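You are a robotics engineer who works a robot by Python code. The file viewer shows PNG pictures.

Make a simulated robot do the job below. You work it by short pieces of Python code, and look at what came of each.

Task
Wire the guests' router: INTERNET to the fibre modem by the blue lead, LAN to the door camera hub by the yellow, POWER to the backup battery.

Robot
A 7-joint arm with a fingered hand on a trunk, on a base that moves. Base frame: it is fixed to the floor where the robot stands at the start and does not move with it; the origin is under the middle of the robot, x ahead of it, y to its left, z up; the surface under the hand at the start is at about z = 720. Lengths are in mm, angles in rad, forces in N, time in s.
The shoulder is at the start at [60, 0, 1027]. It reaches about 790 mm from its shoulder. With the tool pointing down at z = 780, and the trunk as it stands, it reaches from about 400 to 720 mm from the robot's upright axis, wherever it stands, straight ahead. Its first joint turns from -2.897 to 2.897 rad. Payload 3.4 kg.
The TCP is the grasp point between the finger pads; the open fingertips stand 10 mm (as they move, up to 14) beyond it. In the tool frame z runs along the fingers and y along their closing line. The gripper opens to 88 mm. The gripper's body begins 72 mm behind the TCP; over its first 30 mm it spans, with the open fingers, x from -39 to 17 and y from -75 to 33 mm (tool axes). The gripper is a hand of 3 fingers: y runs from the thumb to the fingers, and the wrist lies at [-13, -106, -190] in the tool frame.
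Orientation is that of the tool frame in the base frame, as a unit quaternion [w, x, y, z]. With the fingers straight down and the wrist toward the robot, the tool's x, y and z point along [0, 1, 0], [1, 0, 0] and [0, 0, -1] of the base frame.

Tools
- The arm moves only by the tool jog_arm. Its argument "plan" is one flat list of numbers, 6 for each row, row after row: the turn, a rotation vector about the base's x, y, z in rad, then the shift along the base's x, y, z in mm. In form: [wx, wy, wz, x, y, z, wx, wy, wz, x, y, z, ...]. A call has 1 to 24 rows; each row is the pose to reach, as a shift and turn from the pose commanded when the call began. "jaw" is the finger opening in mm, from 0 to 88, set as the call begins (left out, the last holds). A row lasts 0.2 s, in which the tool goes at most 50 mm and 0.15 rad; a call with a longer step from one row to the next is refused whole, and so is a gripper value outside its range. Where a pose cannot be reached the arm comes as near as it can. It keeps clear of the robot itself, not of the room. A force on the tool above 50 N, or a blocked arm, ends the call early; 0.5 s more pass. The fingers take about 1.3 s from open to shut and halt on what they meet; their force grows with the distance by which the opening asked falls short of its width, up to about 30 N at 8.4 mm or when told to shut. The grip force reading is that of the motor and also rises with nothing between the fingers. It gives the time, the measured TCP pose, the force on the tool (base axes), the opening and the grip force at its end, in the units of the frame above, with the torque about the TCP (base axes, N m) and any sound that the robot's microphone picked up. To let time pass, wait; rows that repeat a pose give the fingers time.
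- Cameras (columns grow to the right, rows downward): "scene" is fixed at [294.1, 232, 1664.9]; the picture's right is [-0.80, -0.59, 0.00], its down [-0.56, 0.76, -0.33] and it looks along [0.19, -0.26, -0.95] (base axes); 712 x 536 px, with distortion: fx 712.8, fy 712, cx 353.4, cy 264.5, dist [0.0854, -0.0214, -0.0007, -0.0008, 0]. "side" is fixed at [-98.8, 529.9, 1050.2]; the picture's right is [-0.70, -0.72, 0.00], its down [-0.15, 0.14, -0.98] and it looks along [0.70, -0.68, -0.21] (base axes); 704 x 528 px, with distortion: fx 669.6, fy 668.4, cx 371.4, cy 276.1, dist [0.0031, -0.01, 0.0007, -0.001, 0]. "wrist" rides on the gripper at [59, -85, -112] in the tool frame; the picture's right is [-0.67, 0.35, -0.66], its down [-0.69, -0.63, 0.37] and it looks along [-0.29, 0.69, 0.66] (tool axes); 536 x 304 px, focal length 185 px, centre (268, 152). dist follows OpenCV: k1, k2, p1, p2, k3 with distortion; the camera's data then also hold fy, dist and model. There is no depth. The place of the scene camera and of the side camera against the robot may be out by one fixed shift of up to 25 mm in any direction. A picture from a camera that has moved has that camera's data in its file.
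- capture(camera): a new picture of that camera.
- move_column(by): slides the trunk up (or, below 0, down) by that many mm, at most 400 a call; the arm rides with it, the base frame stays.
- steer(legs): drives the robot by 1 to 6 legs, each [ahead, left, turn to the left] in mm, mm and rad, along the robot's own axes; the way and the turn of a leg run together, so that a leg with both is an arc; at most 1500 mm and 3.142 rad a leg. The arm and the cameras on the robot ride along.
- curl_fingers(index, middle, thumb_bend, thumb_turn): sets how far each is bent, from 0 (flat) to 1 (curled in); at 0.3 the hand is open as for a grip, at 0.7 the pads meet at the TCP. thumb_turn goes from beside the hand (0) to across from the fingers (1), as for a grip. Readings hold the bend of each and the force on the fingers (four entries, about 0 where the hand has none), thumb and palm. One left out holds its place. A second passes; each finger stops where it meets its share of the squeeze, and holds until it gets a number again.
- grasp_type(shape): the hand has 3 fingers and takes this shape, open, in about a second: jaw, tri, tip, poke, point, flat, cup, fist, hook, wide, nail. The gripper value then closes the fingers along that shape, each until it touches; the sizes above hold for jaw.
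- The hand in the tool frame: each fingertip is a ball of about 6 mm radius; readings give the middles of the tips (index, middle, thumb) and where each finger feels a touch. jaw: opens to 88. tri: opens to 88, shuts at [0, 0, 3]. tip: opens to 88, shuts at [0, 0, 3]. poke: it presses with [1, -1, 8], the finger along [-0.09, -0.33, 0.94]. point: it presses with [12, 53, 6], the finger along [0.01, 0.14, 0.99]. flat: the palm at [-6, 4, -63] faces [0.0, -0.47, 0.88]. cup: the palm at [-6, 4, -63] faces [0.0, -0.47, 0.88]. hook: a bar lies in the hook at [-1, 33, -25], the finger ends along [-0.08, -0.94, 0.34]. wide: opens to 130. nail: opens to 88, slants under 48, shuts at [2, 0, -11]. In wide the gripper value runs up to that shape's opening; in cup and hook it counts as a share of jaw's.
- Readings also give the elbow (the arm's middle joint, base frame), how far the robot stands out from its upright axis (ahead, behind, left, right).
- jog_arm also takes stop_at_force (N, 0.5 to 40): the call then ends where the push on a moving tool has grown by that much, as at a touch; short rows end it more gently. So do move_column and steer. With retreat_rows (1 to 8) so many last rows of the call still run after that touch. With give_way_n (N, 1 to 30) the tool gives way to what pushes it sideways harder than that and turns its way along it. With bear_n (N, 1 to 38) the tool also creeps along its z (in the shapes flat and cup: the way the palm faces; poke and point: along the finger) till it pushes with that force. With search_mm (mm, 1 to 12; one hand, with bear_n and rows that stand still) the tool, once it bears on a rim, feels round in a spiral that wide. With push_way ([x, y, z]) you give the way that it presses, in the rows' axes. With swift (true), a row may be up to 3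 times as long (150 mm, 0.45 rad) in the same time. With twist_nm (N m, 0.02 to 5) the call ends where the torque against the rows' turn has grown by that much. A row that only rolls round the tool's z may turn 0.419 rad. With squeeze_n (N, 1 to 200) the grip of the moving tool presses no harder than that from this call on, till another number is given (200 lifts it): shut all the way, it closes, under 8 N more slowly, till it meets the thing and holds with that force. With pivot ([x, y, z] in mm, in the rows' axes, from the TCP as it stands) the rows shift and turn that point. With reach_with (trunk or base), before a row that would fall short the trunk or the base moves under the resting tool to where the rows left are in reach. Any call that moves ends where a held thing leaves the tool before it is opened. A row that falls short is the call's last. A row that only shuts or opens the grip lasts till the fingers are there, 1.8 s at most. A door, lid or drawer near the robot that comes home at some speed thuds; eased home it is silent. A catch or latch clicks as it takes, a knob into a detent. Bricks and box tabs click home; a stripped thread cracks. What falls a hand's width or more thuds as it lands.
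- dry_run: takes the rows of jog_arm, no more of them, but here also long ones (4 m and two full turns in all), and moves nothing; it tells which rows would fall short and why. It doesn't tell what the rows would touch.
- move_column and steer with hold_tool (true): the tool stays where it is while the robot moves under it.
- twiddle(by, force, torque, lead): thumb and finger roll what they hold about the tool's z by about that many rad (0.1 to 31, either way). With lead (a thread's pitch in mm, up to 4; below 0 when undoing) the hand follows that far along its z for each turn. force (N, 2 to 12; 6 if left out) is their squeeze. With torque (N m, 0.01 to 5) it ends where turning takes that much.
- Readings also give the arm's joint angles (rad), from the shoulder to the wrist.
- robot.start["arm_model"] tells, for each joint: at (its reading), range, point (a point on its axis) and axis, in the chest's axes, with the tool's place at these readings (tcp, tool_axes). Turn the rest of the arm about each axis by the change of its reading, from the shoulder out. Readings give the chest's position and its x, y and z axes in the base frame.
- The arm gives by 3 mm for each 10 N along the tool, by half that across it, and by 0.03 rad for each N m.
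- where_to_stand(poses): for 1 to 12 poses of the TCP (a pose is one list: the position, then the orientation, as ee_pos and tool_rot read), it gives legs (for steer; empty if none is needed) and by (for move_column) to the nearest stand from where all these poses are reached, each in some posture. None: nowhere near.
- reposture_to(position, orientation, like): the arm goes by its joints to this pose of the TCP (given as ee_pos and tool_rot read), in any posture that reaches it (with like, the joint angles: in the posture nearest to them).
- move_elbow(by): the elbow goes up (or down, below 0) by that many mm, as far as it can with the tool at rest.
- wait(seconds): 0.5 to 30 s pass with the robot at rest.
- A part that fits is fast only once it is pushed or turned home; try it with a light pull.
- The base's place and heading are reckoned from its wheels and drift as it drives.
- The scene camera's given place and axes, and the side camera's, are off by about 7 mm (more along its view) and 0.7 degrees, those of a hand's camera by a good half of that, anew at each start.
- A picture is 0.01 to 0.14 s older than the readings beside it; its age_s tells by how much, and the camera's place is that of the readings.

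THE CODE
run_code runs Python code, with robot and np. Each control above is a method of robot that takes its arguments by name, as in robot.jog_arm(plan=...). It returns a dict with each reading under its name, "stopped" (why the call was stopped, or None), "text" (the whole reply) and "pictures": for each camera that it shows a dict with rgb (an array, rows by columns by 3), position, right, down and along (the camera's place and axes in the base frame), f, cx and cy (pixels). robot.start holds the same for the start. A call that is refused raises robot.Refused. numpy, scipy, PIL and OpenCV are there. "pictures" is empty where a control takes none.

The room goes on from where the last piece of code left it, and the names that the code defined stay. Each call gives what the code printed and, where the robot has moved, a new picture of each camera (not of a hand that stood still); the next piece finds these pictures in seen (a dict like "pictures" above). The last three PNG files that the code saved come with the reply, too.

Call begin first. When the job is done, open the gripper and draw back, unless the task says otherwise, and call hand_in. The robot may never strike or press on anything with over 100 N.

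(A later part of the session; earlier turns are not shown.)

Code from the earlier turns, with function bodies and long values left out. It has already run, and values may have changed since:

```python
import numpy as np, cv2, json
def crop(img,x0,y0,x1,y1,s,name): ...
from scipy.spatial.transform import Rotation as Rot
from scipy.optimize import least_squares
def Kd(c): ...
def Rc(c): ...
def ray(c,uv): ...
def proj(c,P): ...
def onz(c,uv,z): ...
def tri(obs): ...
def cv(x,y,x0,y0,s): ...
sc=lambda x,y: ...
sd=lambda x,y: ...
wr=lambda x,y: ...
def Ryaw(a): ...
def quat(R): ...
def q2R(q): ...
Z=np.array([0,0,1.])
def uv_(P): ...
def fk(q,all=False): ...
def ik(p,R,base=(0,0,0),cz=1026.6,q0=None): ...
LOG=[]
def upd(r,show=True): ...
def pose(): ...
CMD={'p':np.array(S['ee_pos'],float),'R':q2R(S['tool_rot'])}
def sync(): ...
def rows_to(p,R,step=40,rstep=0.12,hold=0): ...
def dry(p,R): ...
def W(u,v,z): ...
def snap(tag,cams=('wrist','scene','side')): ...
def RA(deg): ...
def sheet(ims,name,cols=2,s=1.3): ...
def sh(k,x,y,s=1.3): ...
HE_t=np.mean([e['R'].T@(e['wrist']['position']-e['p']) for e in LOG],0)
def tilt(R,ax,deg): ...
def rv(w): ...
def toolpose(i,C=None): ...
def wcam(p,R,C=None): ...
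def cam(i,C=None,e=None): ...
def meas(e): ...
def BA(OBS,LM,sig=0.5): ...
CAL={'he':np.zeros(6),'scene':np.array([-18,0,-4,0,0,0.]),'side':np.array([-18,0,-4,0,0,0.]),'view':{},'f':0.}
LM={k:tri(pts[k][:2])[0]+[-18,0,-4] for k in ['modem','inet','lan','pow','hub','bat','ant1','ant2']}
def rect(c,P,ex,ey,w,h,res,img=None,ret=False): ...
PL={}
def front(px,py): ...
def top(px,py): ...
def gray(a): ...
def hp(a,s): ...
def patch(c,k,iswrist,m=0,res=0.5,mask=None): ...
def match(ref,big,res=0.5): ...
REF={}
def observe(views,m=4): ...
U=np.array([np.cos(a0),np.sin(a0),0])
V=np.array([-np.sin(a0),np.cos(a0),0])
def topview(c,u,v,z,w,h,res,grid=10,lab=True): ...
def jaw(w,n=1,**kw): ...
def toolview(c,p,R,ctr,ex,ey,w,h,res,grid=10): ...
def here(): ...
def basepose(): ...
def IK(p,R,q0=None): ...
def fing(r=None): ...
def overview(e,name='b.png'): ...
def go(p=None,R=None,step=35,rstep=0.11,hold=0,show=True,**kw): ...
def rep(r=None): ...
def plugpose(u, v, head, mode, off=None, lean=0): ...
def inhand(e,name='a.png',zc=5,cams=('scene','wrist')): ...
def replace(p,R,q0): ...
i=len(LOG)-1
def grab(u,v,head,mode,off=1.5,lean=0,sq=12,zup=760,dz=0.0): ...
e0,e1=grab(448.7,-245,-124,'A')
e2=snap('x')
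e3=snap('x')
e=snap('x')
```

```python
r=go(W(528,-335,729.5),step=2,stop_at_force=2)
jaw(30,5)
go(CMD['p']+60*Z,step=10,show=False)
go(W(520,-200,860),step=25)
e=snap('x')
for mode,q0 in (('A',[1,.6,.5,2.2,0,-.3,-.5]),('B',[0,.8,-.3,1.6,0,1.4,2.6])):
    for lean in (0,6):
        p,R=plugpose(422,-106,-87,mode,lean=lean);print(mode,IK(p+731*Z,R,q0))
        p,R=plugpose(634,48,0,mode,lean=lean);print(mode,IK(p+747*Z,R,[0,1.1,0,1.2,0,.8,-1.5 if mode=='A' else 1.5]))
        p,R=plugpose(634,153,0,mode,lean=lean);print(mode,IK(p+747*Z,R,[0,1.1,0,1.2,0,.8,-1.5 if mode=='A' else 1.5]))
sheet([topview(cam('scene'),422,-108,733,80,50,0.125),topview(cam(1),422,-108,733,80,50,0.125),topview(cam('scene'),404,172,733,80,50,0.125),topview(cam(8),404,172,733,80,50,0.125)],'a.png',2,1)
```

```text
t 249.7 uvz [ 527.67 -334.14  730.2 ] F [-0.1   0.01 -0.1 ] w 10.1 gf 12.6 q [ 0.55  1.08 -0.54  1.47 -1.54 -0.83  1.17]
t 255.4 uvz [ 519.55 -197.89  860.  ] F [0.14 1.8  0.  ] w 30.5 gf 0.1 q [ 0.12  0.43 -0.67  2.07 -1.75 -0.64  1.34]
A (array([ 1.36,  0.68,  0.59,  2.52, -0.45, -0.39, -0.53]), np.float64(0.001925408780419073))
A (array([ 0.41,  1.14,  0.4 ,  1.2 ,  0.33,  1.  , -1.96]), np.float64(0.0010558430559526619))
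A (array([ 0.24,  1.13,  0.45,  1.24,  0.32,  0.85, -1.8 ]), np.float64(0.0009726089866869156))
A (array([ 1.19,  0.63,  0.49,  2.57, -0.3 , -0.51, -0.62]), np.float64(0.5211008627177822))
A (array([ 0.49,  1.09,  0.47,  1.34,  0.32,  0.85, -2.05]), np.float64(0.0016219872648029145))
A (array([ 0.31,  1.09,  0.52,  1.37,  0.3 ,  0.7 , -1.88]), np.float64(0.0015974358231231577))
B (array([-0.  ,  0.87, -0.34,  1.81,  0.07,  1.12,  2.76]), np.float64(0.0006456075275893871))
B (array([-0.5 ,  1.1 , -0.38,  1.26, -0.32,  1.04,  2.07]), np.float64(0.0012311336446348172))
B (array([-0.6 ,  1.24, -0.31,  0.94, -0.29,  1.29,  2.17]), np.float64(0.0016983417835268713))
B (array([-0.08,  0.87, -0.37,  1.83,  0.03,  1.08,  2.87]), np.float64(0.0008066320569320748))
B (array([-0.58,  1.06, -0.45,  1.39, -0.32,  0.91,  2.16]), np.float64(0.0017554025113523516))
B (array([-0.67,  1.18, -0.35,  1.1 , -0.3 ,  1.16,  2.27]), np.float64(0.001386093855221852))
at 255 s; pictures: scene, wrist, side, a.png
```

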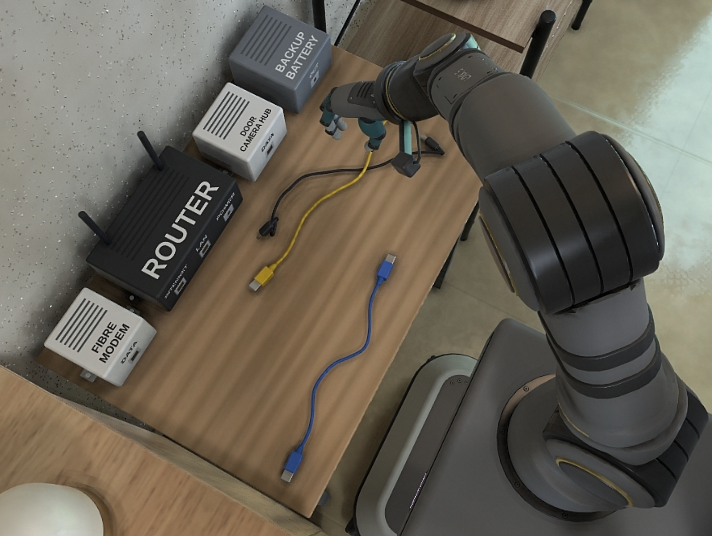

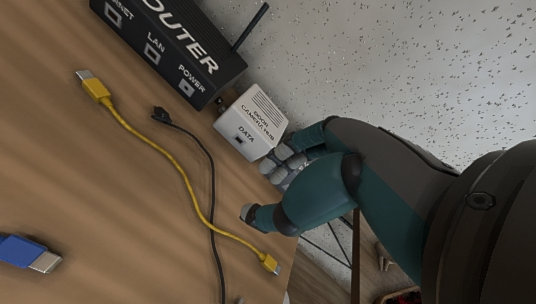

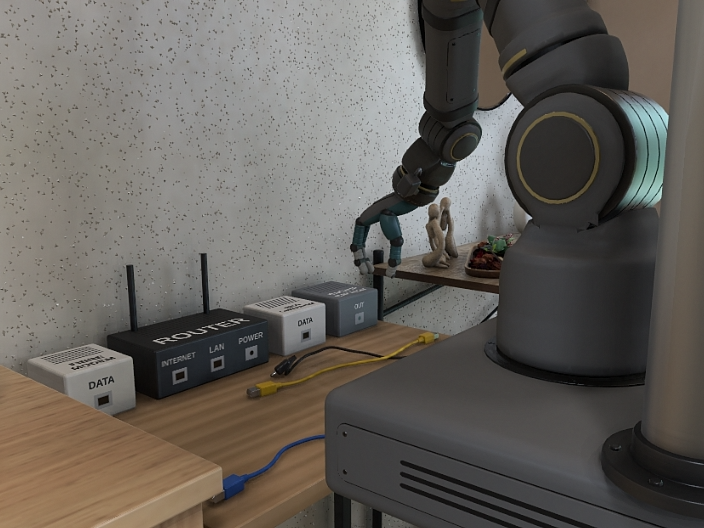

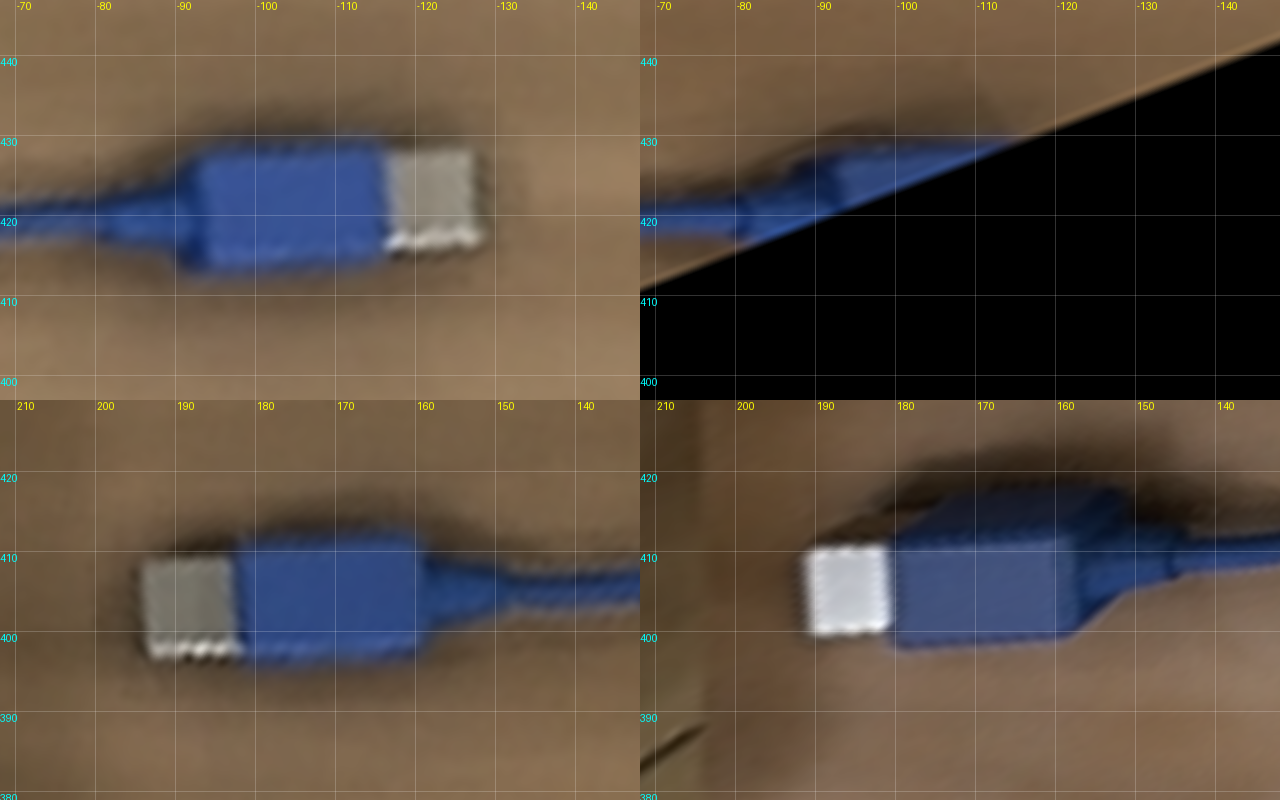

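```python
views=[v for v in range(2,len(LOG)) if LOG[v]['tag'] in('tour','s1','blkR','x','jaw28','sil')]
views=[v for v in views if v<32 or LOG[v]['tag']!='x']+['scene','side']
print(views)
for it in range(2):
    O=observe(views,3);res=BA(O,LM,0.2)
AVG={}
ims=[]
for k in ['modem','inet','lan','pow','hub','bat']:
    acc=0;ws=0
    for o in O:
        if o[1]!=k or o[0]=='scene': continue
        c=cam(o[0]);J=np.array([proj(c,LM[k]-V)-proj(c,LM[k]),proj(c,LM[k]-Z)-proj(c,LM[k])]);w=np.linalg.svd(J)[1].min()**4
        acc=acc+w*rect(c,LM[k],-V,-Z,32,28,0.08).astype(float);ws+=w
    a=(acc/ws).astype(np.uint8);AVG[k]=a;g=gray(a)
    g0=g[25:-25,25:-25];dx,dy,cc=match(np.ascontiguousarray(g0[::-1,::-1]),g,0.08)
    print(k,uv_(LM[k]),'centre offset (right,down)',round(dx/2,2),round(dy/2,2),round(cc,2))
    a=a.copy();a[174:176,:]//=2;a[:,199:201]//=2;ims.append(np.clip(a*1.5,0,255).astype(np.uint8))
sheet(ims,'a.png',3,1)
```

```text
[2, 3, 4, 5, 6, 7, 8, 9, 10, 11, 12, 13, 14, 15, 16, 17, 18, 19, 20, 22, 23, 25, 26, 27, 28, 29, 30, 31, 'scene', 'side']
n 162 med res 0.036146907995832214 he [ 0.19  1.66  0.61  2.01 -4.49 -1.56] +- [0.49 0.42 0.87 1.42 1.61 1.3 ] f 0.4656972021599108 
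scene [-12.26  -8.51 -19.33   0.59   0.9   -7.58] side [-17.1   -7.3  -10.08  -6.37  -2.17   2.54]
n 162 med res 0.03618097192403967 he [ 0.19  1.66  0.62  2.01 -4.51 -1.56] +- [0.49 0.42 0.87 1.42 1.61 1.3 ] f 0.4695988185518623 
scene [-12.37  -8.5  -19.36   0.52   0.98  -7.67] side [-17.2   -7.33 -10.06  -6.36  -2.09   2.51]
modem [646.34 152.59 742.88] centre offset (right,down) -0.26 -0.87 0.9
inet [646.68  47.75 743.14] centre offset (right,down) -0.08 -0.75 0.96
lan [646.61 -12.07 743.97] centre offset (right,down) 0.1 0.04 0.95
pow [646.7  -71.82 744.6 ] centre offset (right,down) 0.36 0.71 0.96
hub [ 646.58 -182.75  743.66] centre offset (right,down) -0.47 0.26 0.88
bat [ 646.69 -314.05  742.07] centre offset (right,down) 0.0 0.0 0
at 255 s; pictures: a.png
```

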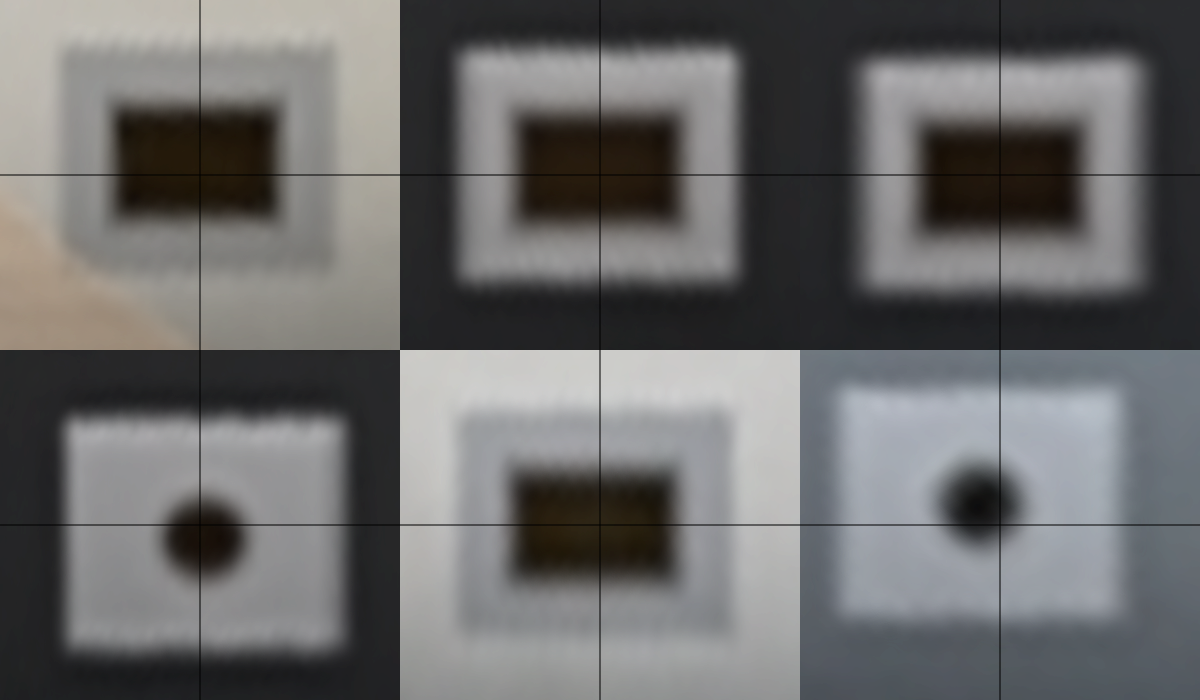

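```python
PORT={k:W(646.6,v,743.7) for k,v in dict(modem=152.85,inet=47.83,lan=-12.17,pow=-72.18,hub=-182.3,bat=-312.4).items()}
go(W(500,-100,920),step=25)
p,R=plugpose(421.6,-104.5,-88,'B',off=-1,lean=3)
pm,Rm=plugpose(470,-80,0,'B')
replace(pm+900*Z,Rm,[-.5,.6,-.4,1.9,-.3,.8,2])
replace(p+880*Z,R,[0,.5,-.3,1.8,0,1.3,2.75])
print(dry(p+731*Z,R))
go(p+790*Z,R,hold=2)
e=snap('x');i=len(LOG)-1
sheet([topview(cam(i),422,-108,733,80,50,0.125)],'a.png',2,1)
```

```text
t 256.9 uvz [499.93 -99.64 920.3 ] F [-0.19  0.83  0.  ] w 30.5 gf 0.3 q [-0.2  -0.05 -0.69  2.33 -2.39 -0.36  2.01]
ik [-0.5   0.13 -0.52  2.22 -0.74  0.96  2.07] 0.0014701901287066637
t 259.5 uvz [469.56 -80.68 899.5 ] F [-0.18  0.93 -0.1 ] w 30.5 gf 0.1 q [-0.57  0.14 -0.58  2.22 -0.72  0.95  2.06]
ik [-0.03  0.45 -0.35  1.88 -0.1   1.44  2.85] 0.00024052746268750456
t 260.9 uvz [ 420.77 -105.46  880.5 ] F [-0.05 -0.4   0.7 ] w 30.5 gf 0.0 q [-0.08  0.46 -0.4   1.87 -0.08  1.44  2.83]
every row is in reach
fingertips at the last pose, as now bent (base frame): [[413.0, -57.0, 728.0], [411.0, -44.0, 727.0], [454.0, -45.0, 729.0]]
t 262.1 uvz [ 422.33 -106.68  788.6 ] F [ 0.42  0.15 -0.79] w 30.5 gf 0.0 q [-0.02  0.7  -0.33  1.86 -0.02  1.22  2.85]
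at 262 s; pictures: scene, wrist, side, a.png
```

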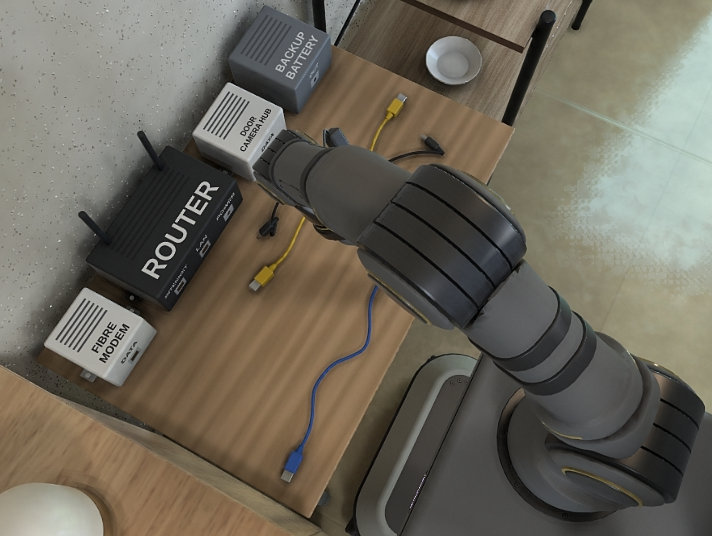

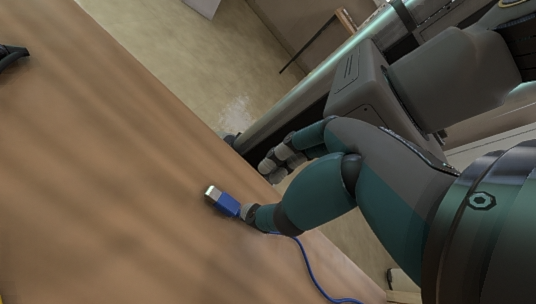

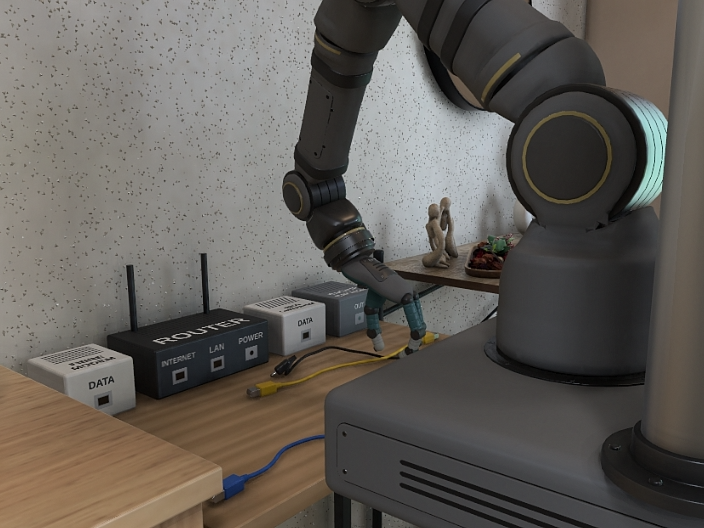

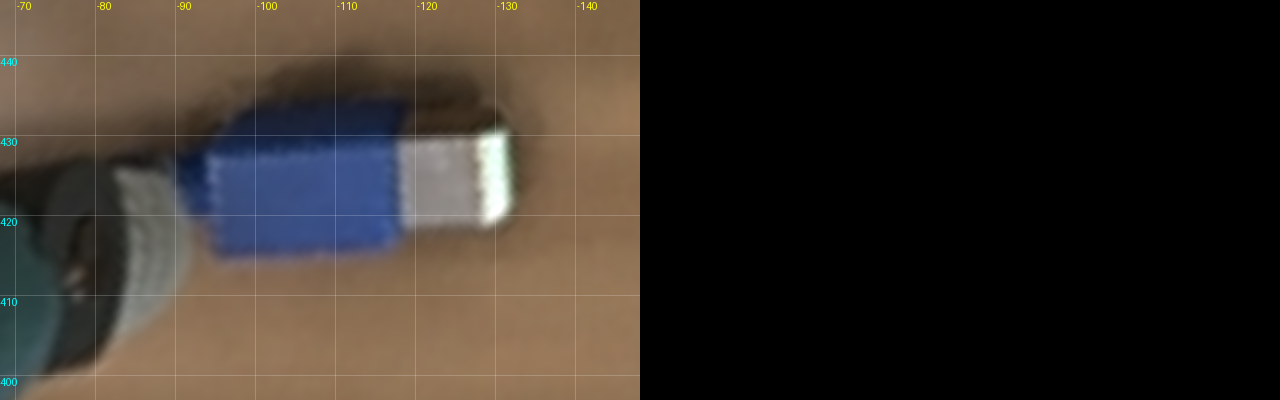

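```python
def descend(u,v,head,mode,off=1.5,lean=0,zup=760):
    p,R=plugpose(u,v,head,mode,off if mode=='A' else -off,lean)
    go(p+zup*Z,R,hold=1,show=False)
    go(p+738*Z,step=6,show=False,stop_at_force=4,hold=1)
    r=go(p+727*Z,step=1,stop_at_force=2);fing()
    return snap('pregrab')
def idx(e): return [k for k,x in enumerate(LOG) if x is e][0]
# plug model: origin body centre, x toward the nose, z up
DIM={'rj':dict(body=(24,15,12),nose=(11,11.6,8)),'dc':dict(body=(24,11,11),nose=(9.5,5.5,5.5))}
def box_edges(c,s):
    E=[]
    for ax in range(3):
        o=[a for a in range(3) if a!=ax]
        for s1 in(-1,1):
            for s2 in(-1,1):
                a=np.array(c,float);a[o[0]]+=s1*s[o[0]]/2;a[o[1]]+=s2*s[o[1]]/2;b=a.copy();a[ax]-=s[ax]/2;b[ax]+=s[ax]/2
                n1=np.zeros(3);n1[o[0]]=s1;n2=np.zeros(3);n2[o[1]]=s2;E.append((a,b,n1,n2))
    return E
def model(kind):
    d=DIM[kind];return box_edges((0,0,0),d['body'])+box_edges((d['body'][0]/2+d['nose'][0]/2,0,0),d['nose'])
def overlay(c,P,Rp,kind,half=30,size=600,draw=True,ctr=6):
    # zoom of camera c about the plug, with model edges
    uv0=proj(c,P+Rp[:,0]*ctr);dist=(P-c['position'])@Rc(c)[2];hpix=half*c['f']/dist;s=size/(2*hpix)
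    M=np.array([[s,0,size/2-s*uv0[0]],[0,s,size/2-s*uv0[1]]])
    im=cv2.warpAffine(c['rgb'],M,(size,size),flags=cv2.INTER_CUBIC);im=np.clip(255*(im/255.)**0.75,0,255).astype(np.uint8)
    if draw:
        for a,b,n1,n2 in model(kind):
            A=P+Rp@a;B=P+Rp@b;vv=c['position']-A
            if (Rp@n1)@vv>0 or (Rp@n2)@vv>0:
                q=np.array([proj(c,A),proj(c,B)])*s+M[:,2];cv2.line(im,tuple((q[0]*16).astype(int)),tuple((q[1]*16).astype(int)),(255,0,0),1,cv2.LINE_AA,4)
    return im
def Rhead(h): h=np.radians(h);d=np.cos(h)*U+np.sin(h)*V;return np.column_stack([d,np.cross(Z,d),Z])
e0=descend(421.8,-105.6,-88,'B',off=1,lean=3)
P=W(421.8,-105.8,727.7);c=cam(idx(e0))
sheet([overlay(c,P,Rhead(-88),'rj'),overlay(cam(idx(e0)-1),P,Rhead(-88),'rj'),overlay(cam('scene'),P,Rhead(-88),'rj'),overlay(cam('side'),P,Rhead(-88),'rj')],'a.png',2,1)
p,R=meas(e0);print(R.T@(P-p))
```

```text
STOP: stopped in row 11: the force on the tool changed by as much as was asked; the commanded pose now lies on the row's line, as far along as the tool got
t 266.8 uvz [ 422.99 -106.26  730.8 ] F [-0.07 -1.3   0.9 ] w 31.2 gf 0.0 q [-0.02  0.88 -0.34  1.81  0.04  1.11  2.83]
   tips [[5.2, 21.2, 4.1], [-8.6, 21.0, 3.2], [-1.1, -21.9, 2.3]] ff [0.1, 0.7, 0.0, 0.0, 0.0, 0.0] touch [None, [-12.9, 18.8, 9.6], None]
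[0.31 0.6  2.3 ]
at 267 s; pictures: scene, wrist, side, a.png
```

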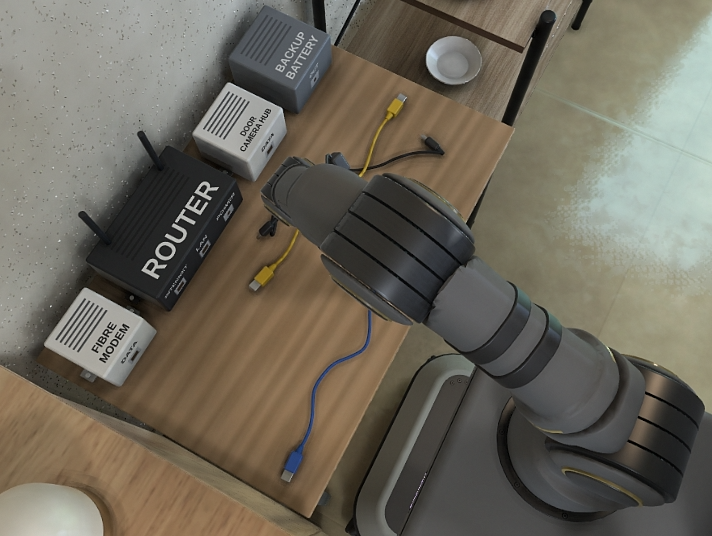

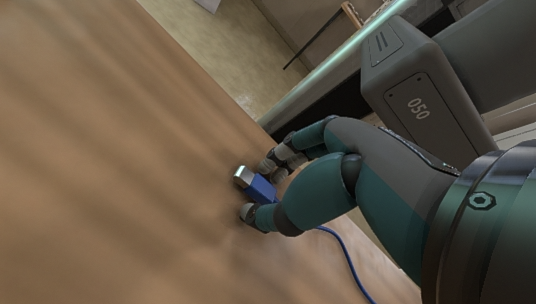

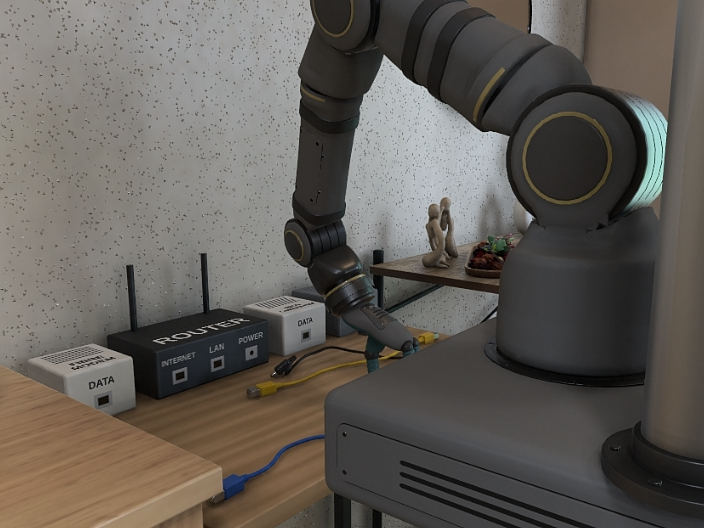

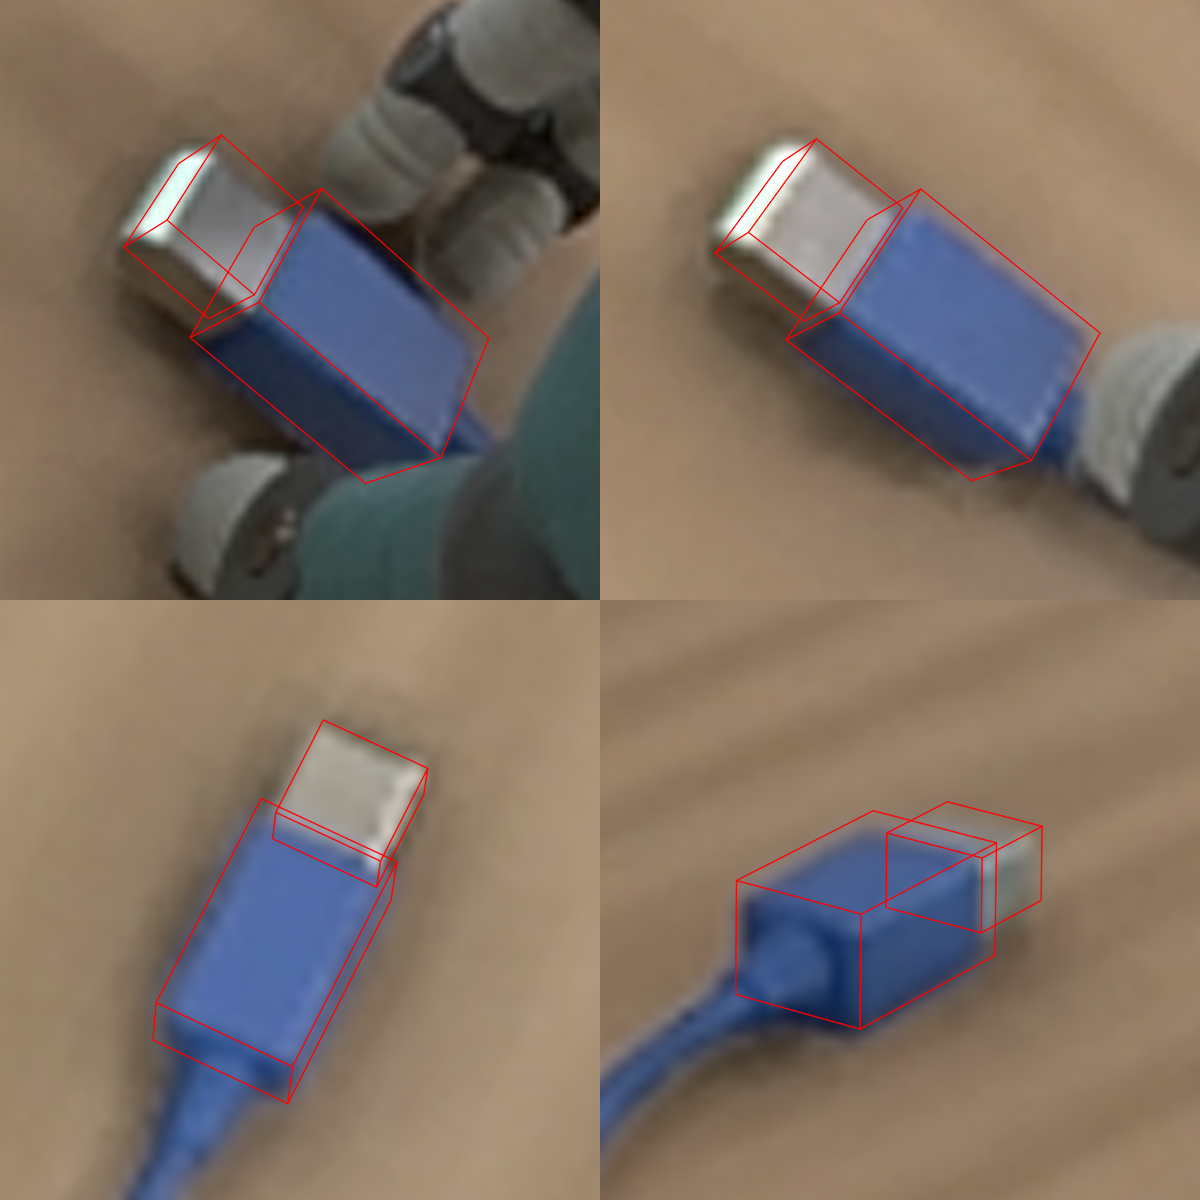

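```python
go(CMD['p']+2*Z,hold=1,show=False)
go(CMD['p']-1.5*V,hold=1,show=False)
r=go(CMD['p']-5*Z,step=1,stop_at_force=2);fing()
e0=snap('pregrab')
r=jaw(0,4,squeeze_n=12);rep();fing();e1=snap('grab')
go(CMD['p']+20*Z,step=3,hold=1);fing();e2=snap('lift')
p,R=meas(e0);Pt=R.T@(P-p);Rt=R.T@Rhead(-88);print(Pt)
ims=[]
for e in (e0,e1,e2):
    p,R=meas(e);ims.append(overlay(cam(idx(e)),p+R@Pt,R@Rt,'rj',size=450))
sheet(ims,'a.png',3,1)
```

```text
STOP: stopped in row 5: the force on the tool changed by as much as was asked; the commanded pose now lies on the row's line, as far along as the tool got
t 269.9 uvz [ 421.25 -107.95  730.4 ] F [-0.04 -0.3   2.7 ] w 30.3 gf 0.0 q [-0.02  0.88 -0.34  1.81  0.04  1.11  2.83]
   tips [[5.2, 21.2, 4.1], [-9.3, 19.9, 2.9], [-1.1, -21.9, 2.3]] ff [0.0, 3.1, 0.0, 0.1, 0.1, 0.0] touch [None, [-13.1, 18.9, 9.7], None]
t 271.6 uvz [ 421.35 -107.96  730.1 ] F [-0.41 -0.19  2.11] w 11.5 gf 12.1 q [-0.02  0.88 -0.34  1.81  0.04  1.1   2.83]
   tips [[4.8, 11.6, 3.2], [-8.1, 10.8, 3.4], [0.9, -11.6, 2.7]] ff [7.2, 5.2, 0.1, 0.0, 11.2, 0.0] touch [[5.3, 7.3, 3.2], [-9.7, 6.8, 5.3], [-0.7, -8.0, 1.8]]
t 273.7 uvz [ 422.58 -107.02  749.4 ] F [-0.09  0.11  0.1 ] w 11.9 gf 12.2 q [-0.03  0.82 -0.35  1.83  0.03  1.14  2.83]
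   tips [[4.8, 11.6, 3.2], [-8.6, 10.6, 2.9], [0.9, -11.6, 2.7]] ff [7.2, 3.8, 0.0, 0.0, 11.1, 0.0] touch [[4.8, 6.7, 3.2], [-9.2, 7.2, 3.2], [0.9, -8.1, 1.9]]
[-1.3  -0.31  2.18]
at 274 s; pictures: scene, wrist, side, a.png
```

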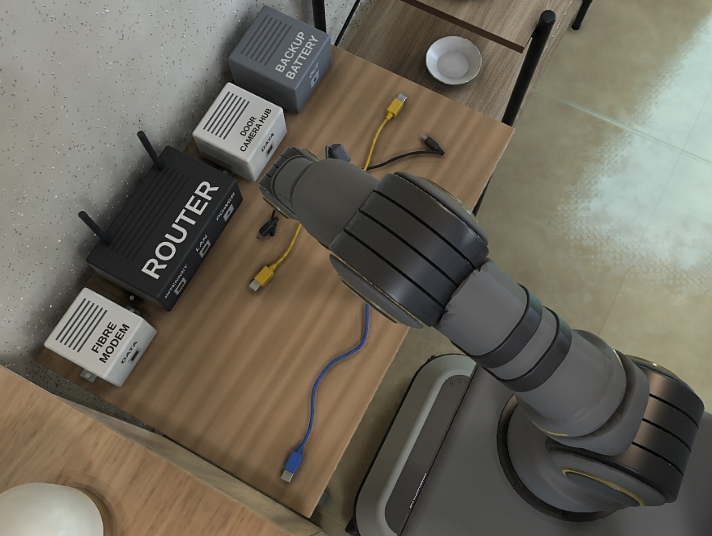

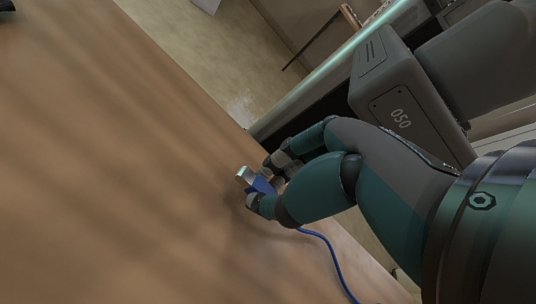

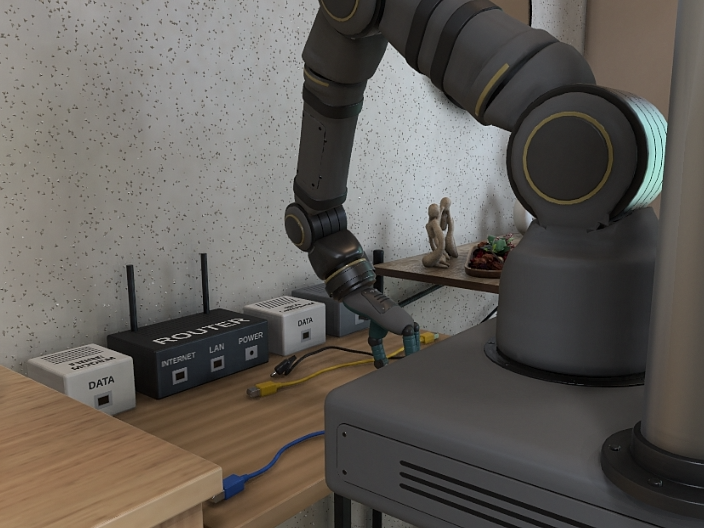

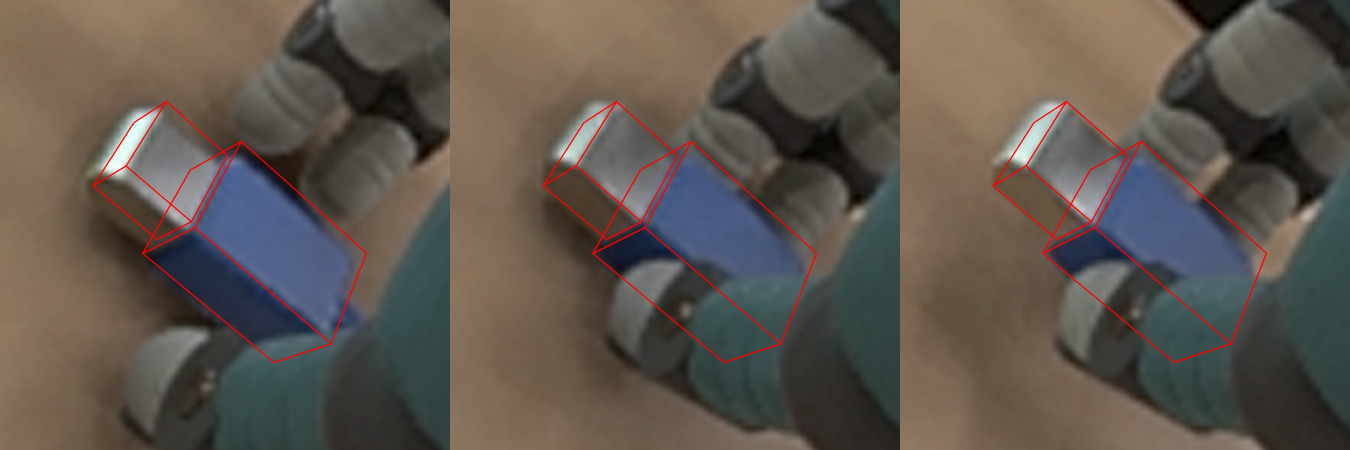

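```python
def Rtool(head,Rt): return Rhead(head)@Rt.T
go(W(430,-100,800),step=12,show=False)
go(W(480,-20,810),Rtool(-45,Rt),step=12,rstep=0.07,show=False)
go(W(550,48,790),Rtool(0,Rt),step=10,rstep=0.07,show=False)
go(W(570,48,752),Rtool(0,Rt),step=6,hold=2);fing()
e=snap('pre');p,R=meas(e)
sheet([overlay(cam(idx(e)),p+R@Pt,R@Rt,'rj'),overlay(cam('side',e=e),p+R@Pt,R@Rt,'rj'),overlay(cam(idx(e)),p+R@Pt,R@Rt,'rj',draw=False),overlay(cam('side',e=e),p+R@Pt,R@Rt,'rj',draw=False)],'a.png',2,1)
```

```text
t 284.0 uvz [570.19  48.69 753.  ] F [ 0.26  0.45 -0.37] w 10.8 gf 12.2 q [-0.45  0.85 -0.18  1.68 -0.64  0.91  2.4 ]
   tips [[5.9, 9.9, 2.4], [-10.4, 10.1, 2.6], [-0.1, -12.1, 2.1]] ff [6.2, 4.6, 0.0, 0.1, 11.0, 0.0] touch [[6.3, 6.7, 2.9], [-10.1, 6.6, 4.3], [-0.3, -8.8, 2.2]]
at 284 s; pictures: scene, wrist, side, a.png
```

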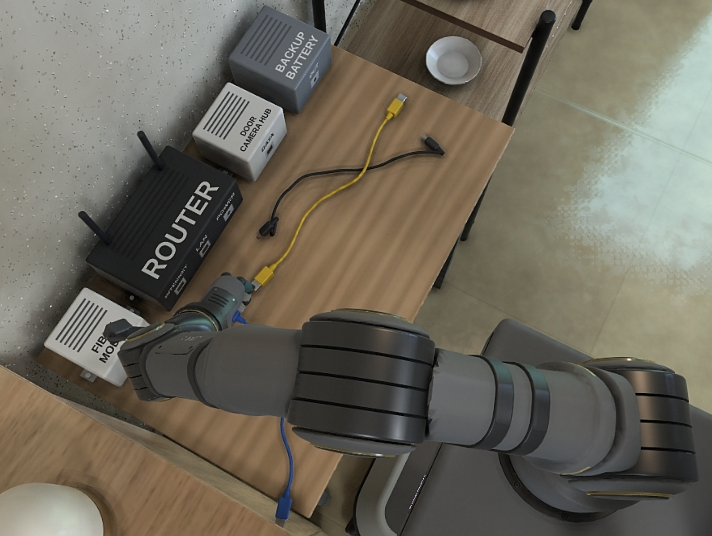

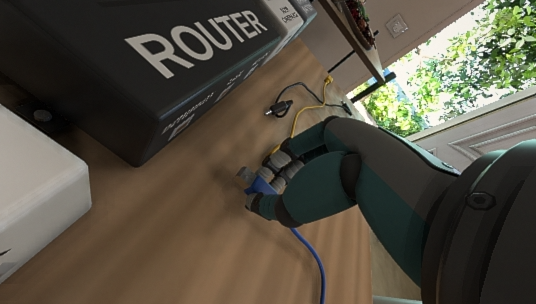

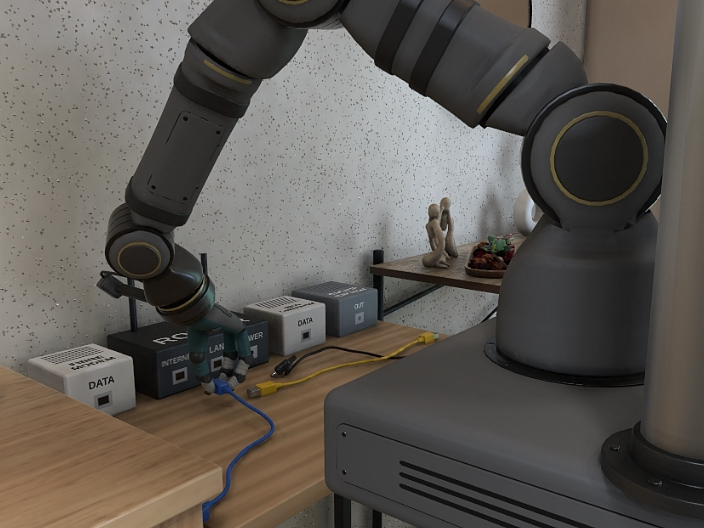

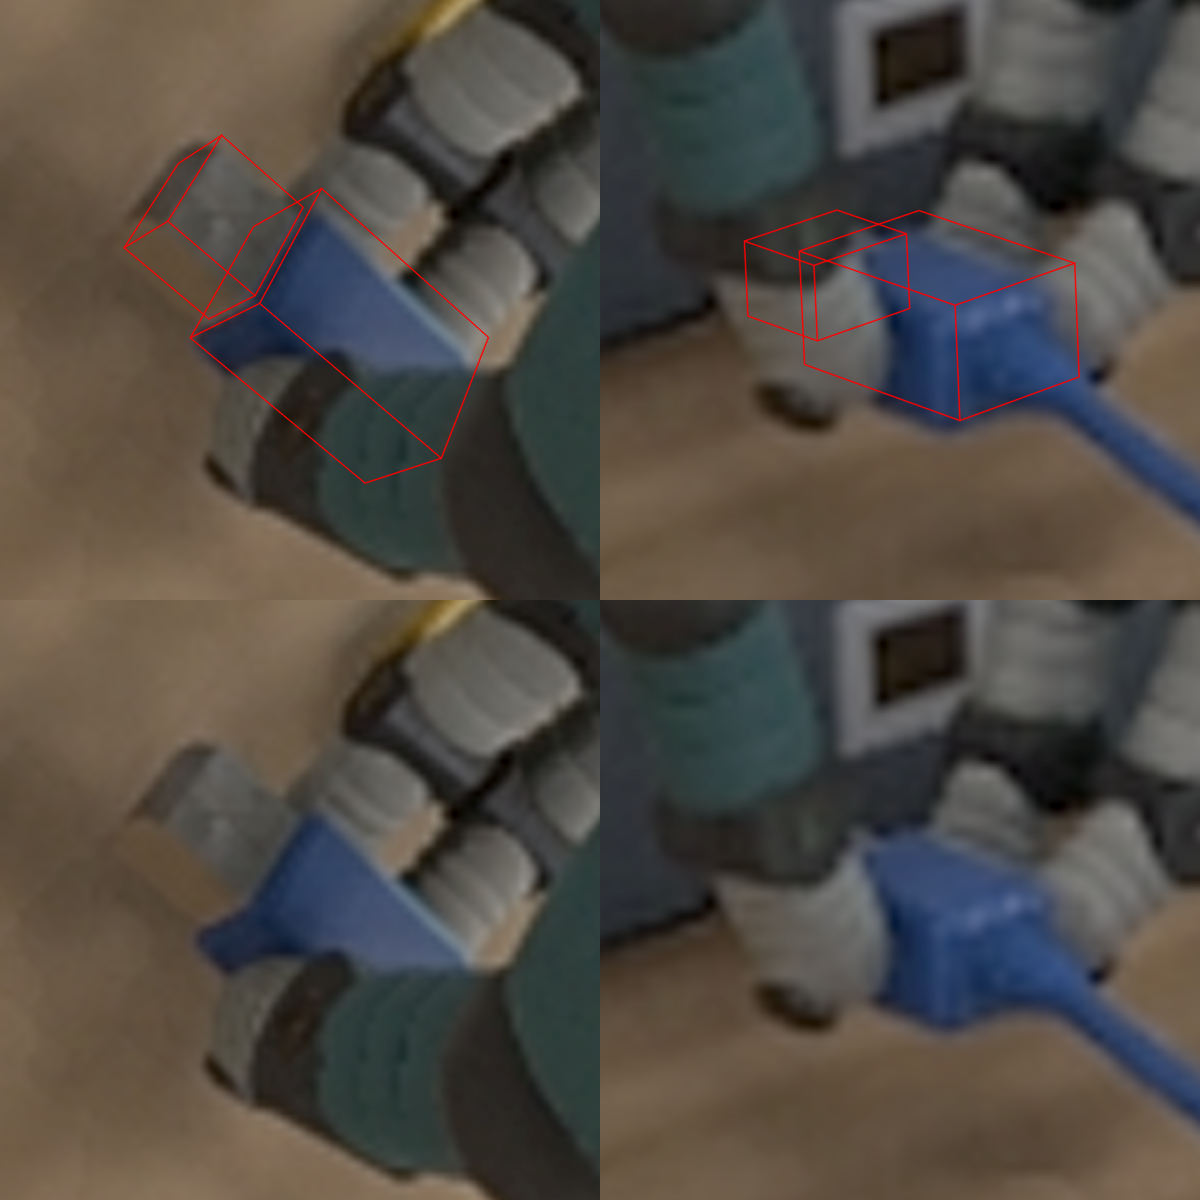

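```python
# rounded-box silhouette fit on plug colour
def rbox_pts(s,r,c=(0,0,0)):
    d=np.random.RandomState(0).randn(400,3);d/=np.linalg.norm(d,axis=1)[:,None]
    return np.array(c)+np.sign(d)*(np.array(s)/2-r)+r*d
def plugpts(kind):
    d=DIM[kind];r=1.5 if kind=='rj' else 3
    nose=rbox_pts(d['nose'],0.7 if kind=='rj' else 2.0,(d['body'][0]/2+d['nose'][0]/2,0,0))
    if kind=='dc':
        t=np.linspace(0,2*np.pi,24);nose=np.vstack([np.c_[0*t+x,rr*np.cos(t),rr*np.sin(t)] for x,rr in((12,2.75),(12+d['nose'][0]-1,2.75),(12+d['nose'][0],2))])
    t=np.linspace(0,2*np.pi,24);rel=np.vstack([np.c_[0*t+x,rr*np.cos(t),rr*np.sin(t)] for x,rr in((-12,4.2),(-22,3))])
    return [rbox_pts(d['body'],r),nose,rel]
def overlay(c,P,Rp,kind,half=26,size=600,draw=True,ctr=4,P0_=None):
    Pc_=P+Rp[:,0]*ctr if P0_ is None else P0_
    uv0=proj(c,Pc_);dist=(Pc_-c['position'])@Rc(c)[2];hpix=half*c['f']/dist;s=size/(2*hpix)
    M=np.array([[s,0,size/2-s*uv0[0]],[0,s,size/2-s*uv0[1]]])
    im=cv2.warpAffine(c['rgb'],M,(size,size),flags=cv2.INTER_CUBIC);im=np.clip(255*(im/255.)**0.75,0,255).astype(np.uint8)
    if draw:
        for pts_,col in zip(plugpts(kind),[(255,0,0),(0,255,0),(255,0,255)]):
            q=proj(c,P+pts_@Rp.T)*s+M[:,2];h=cv2.convexHull((q*16).astype(np.int32));cv2.polylines(im,[h],True,col,1,cv2.LINE_AA,4)
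    return im
def localize(e,mask=None,m=3,verbose=True):
    i=idx(e)
    for it in range(2):
        c=cam(i);ob=[]
        for k in REF:
            if k[0]=='w':continue
            pt=patch(c,k,True,m,mask=mask)
            if pt is None: continue
            x=match(REF[k],cv2.GaussianBlur(pt[0],(0,0),1.5))
            if x[2]>0.8: ob.append((k,proj(c,LM[k]+x[0]*PL[k][0]+x[1]*PL[k][1])))
        if not ob: print('no landmarks');return None
        p,R=meas(e)
        def f(d): 
            cc=wcam(p+d[:3],rv(d[3:]/1000)@R)
            return np.r_[((np.atleast_2d(proj(cc,[LM[k] for k,_ in ob]))-[o for _,o in ob])/0.15).ravel(),d/[1,1,1,2,2,2]]
        s=least_squares(f,np.zeros(6),loss='soft_l1',f_scale=2);CAL['view'][i]=s.x
    if verbose: print('loc',[k for k,_ in ob],'d',uv_(s.x[:3]),uv_(s.x[3:]),'res',np.abs(s.fun[:-6]).max()*.15)
    return s.x
localize(e)
Py=W(561,-21,727.7)
ims=[overlay(cam('scene',e=e),Py,Rhead(80),'rj',size=450),overlay(cam('side',e=e),Py,Rhead(80),'rj',size=450)]
p,R=meas(e0);ims.append(overlay(cam(idx(e0)),p+R@Pt,R@Rt,'rj',size=450))
def adj(Pt,Rt,d,ang):
    # d along plug axes (mm), ang = roll,pitch,yaw about plug axes (deg)
    return Pt+Rt@np.array(d,float),Rt@rv(np.radians(ang))
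Pt1,Rt1=adj(Pt,Rt,[0,0.7,-0.3],[0,0,-2.3])
p,R=toolpose(idx(e))
ims+=[overlay(cam(idx(e)),p+R@Pt1,R@Rt1,'rj',size=450),overlay(cam('side',e=e),p+R@Pt1,R@Rt1,'rj',size=450),overlay(cam('scene',e=e),p+R@Pt1,R@Rt1,'rj',size=450)]
sheet(ims,'a.png',3,1)
```

```text
loc ['r1', 'r2'] d [ 0.95 -0.31 -0.77] [0.7  0.42 0.4 ] res 0.07544693099541179
at 284 s; pictures: a.png
```

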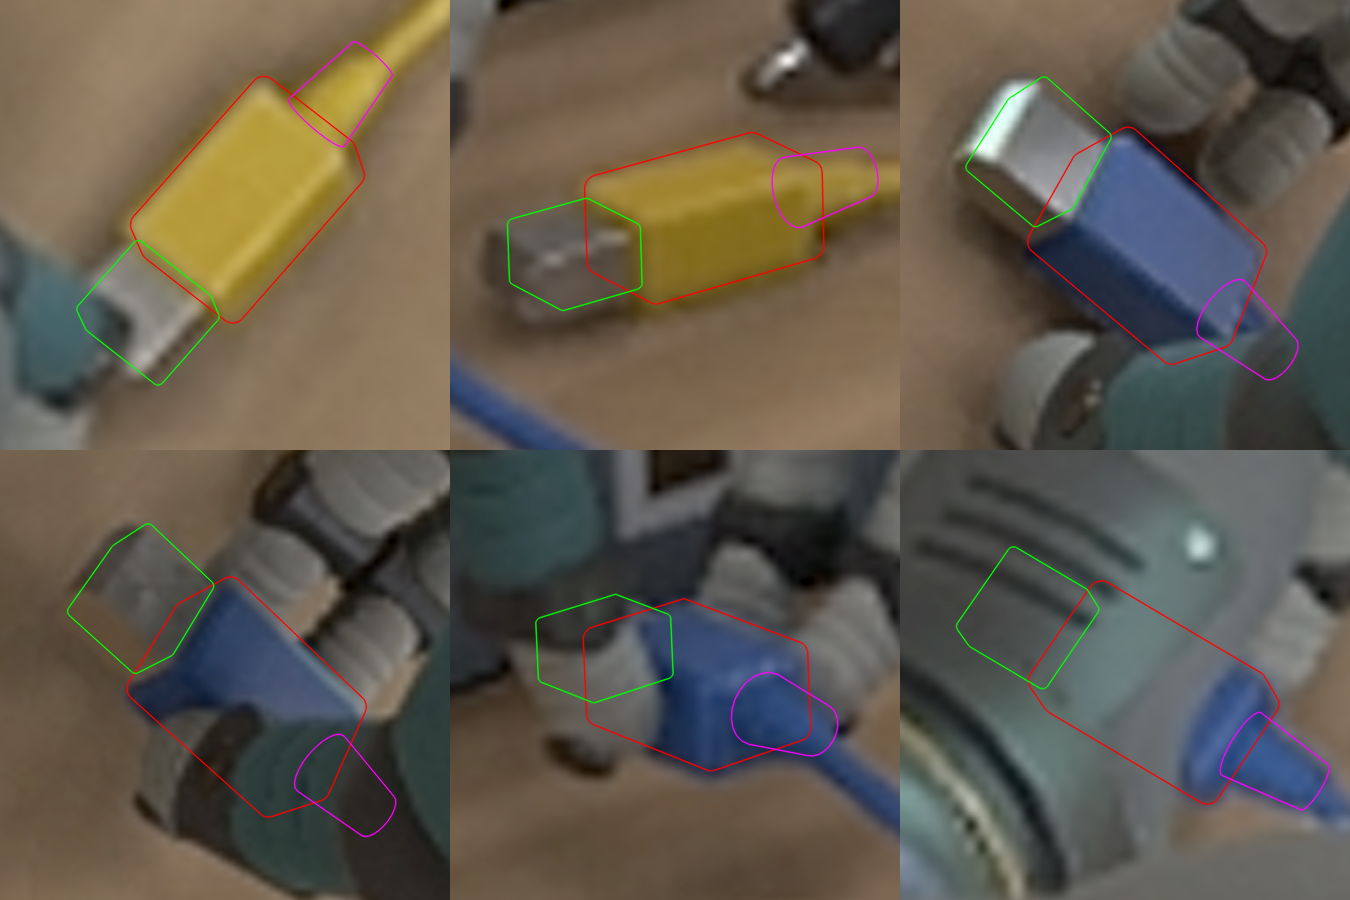

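```python
DIM['rj']['nose']=(12,11.6,8)
def along_ray(Pt,s):
    v=Pt-(HE_t+CAL['he'][:3]);return Pt+s*v/np.linalg.norm(v)
G={'Pt':along_ray(Pt1,0.6),'Rt':Rt1,'kind':'rj'}
def tip_t(): d=DIM[G['kind']];return G['Pt']+G['Rt'][:,0]*(d['body'][0]/2+d['nose'][0])
def aim(port,gap,dv=0,dz=0):
    R=Rtool(0,G['Rt']);return PORT[port]+W(-gap,dv,dz)-R@tip_t(),R
def tipnow(e,port):
    p,R=toolpose(idx(e));Rp=Rhead(0).T@R@G['Rt']
    t=uv_(p+R@tip_t()-PORT[port]);print('tip-port uvz',t,'rpy deg',np.degrees(Rot.from_matrix(Rp).as_rotvec()));return t
def show(e,name='a.png',cams=('wrist','side','scene'),size=450,half=26):
    p,R=toolpose(idx(e));P=p+R@G['Pt'];Rp=R@G['Rt']
    cs=[cam(idx(e)) if cn=='wrist' else cam(cn,e=e) for cn in cams]
    sheet([overlay(c,P,Rp,G['kind'],size=size,half=half) for c in cs]+[overlay(c,P,Rp,G['kind'],size=size,draw=False,half=half) for c in cs],name,len(cs),1)
p,R=aim('inet',20);go(p,R,step=6,rstep=0.03,hold=1,stop_at_force=4,show=False)
p,R=aim('inet',5);go(p,R,step=3,hold=2,stop_at_force=3);fing()
e=snap('pre');localize(e);t=tipnow(e,'inet');show(e)
```

```text
t 288.0 uvz [620.13  47.2  745.5 ] F [-0.37 -0.01 -0.07] w 10.8 gf 11.9 q [-0.39  0.98 -0.17  1.44 -0.62  0.96  2.28]
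   tips [[5.9, 9.9, 2.4], [-10.4, 10.1, 2.6], [1.0, -13.1, 2.0]] ff [6.2, 4.8, 0.0, 0.1, 10.8, 0.0] touch [[5.1, 6.6, 3.1], [-10.3, 5.9, 3.5], [-0.5, -8.7, 1.7]]
loc ['r1', 'r2', 'r3'] d [ 0.83 -0.49 -0.29] [ 0.77  0.18 -0.97] res 0.05329752571573465
tip-port uvz [-4.09 -0.73 -1.45] rpy deg [ 0.05 -0.28 -0.13]
at 290 s; pictures: scene, wrist, side, a.png
```

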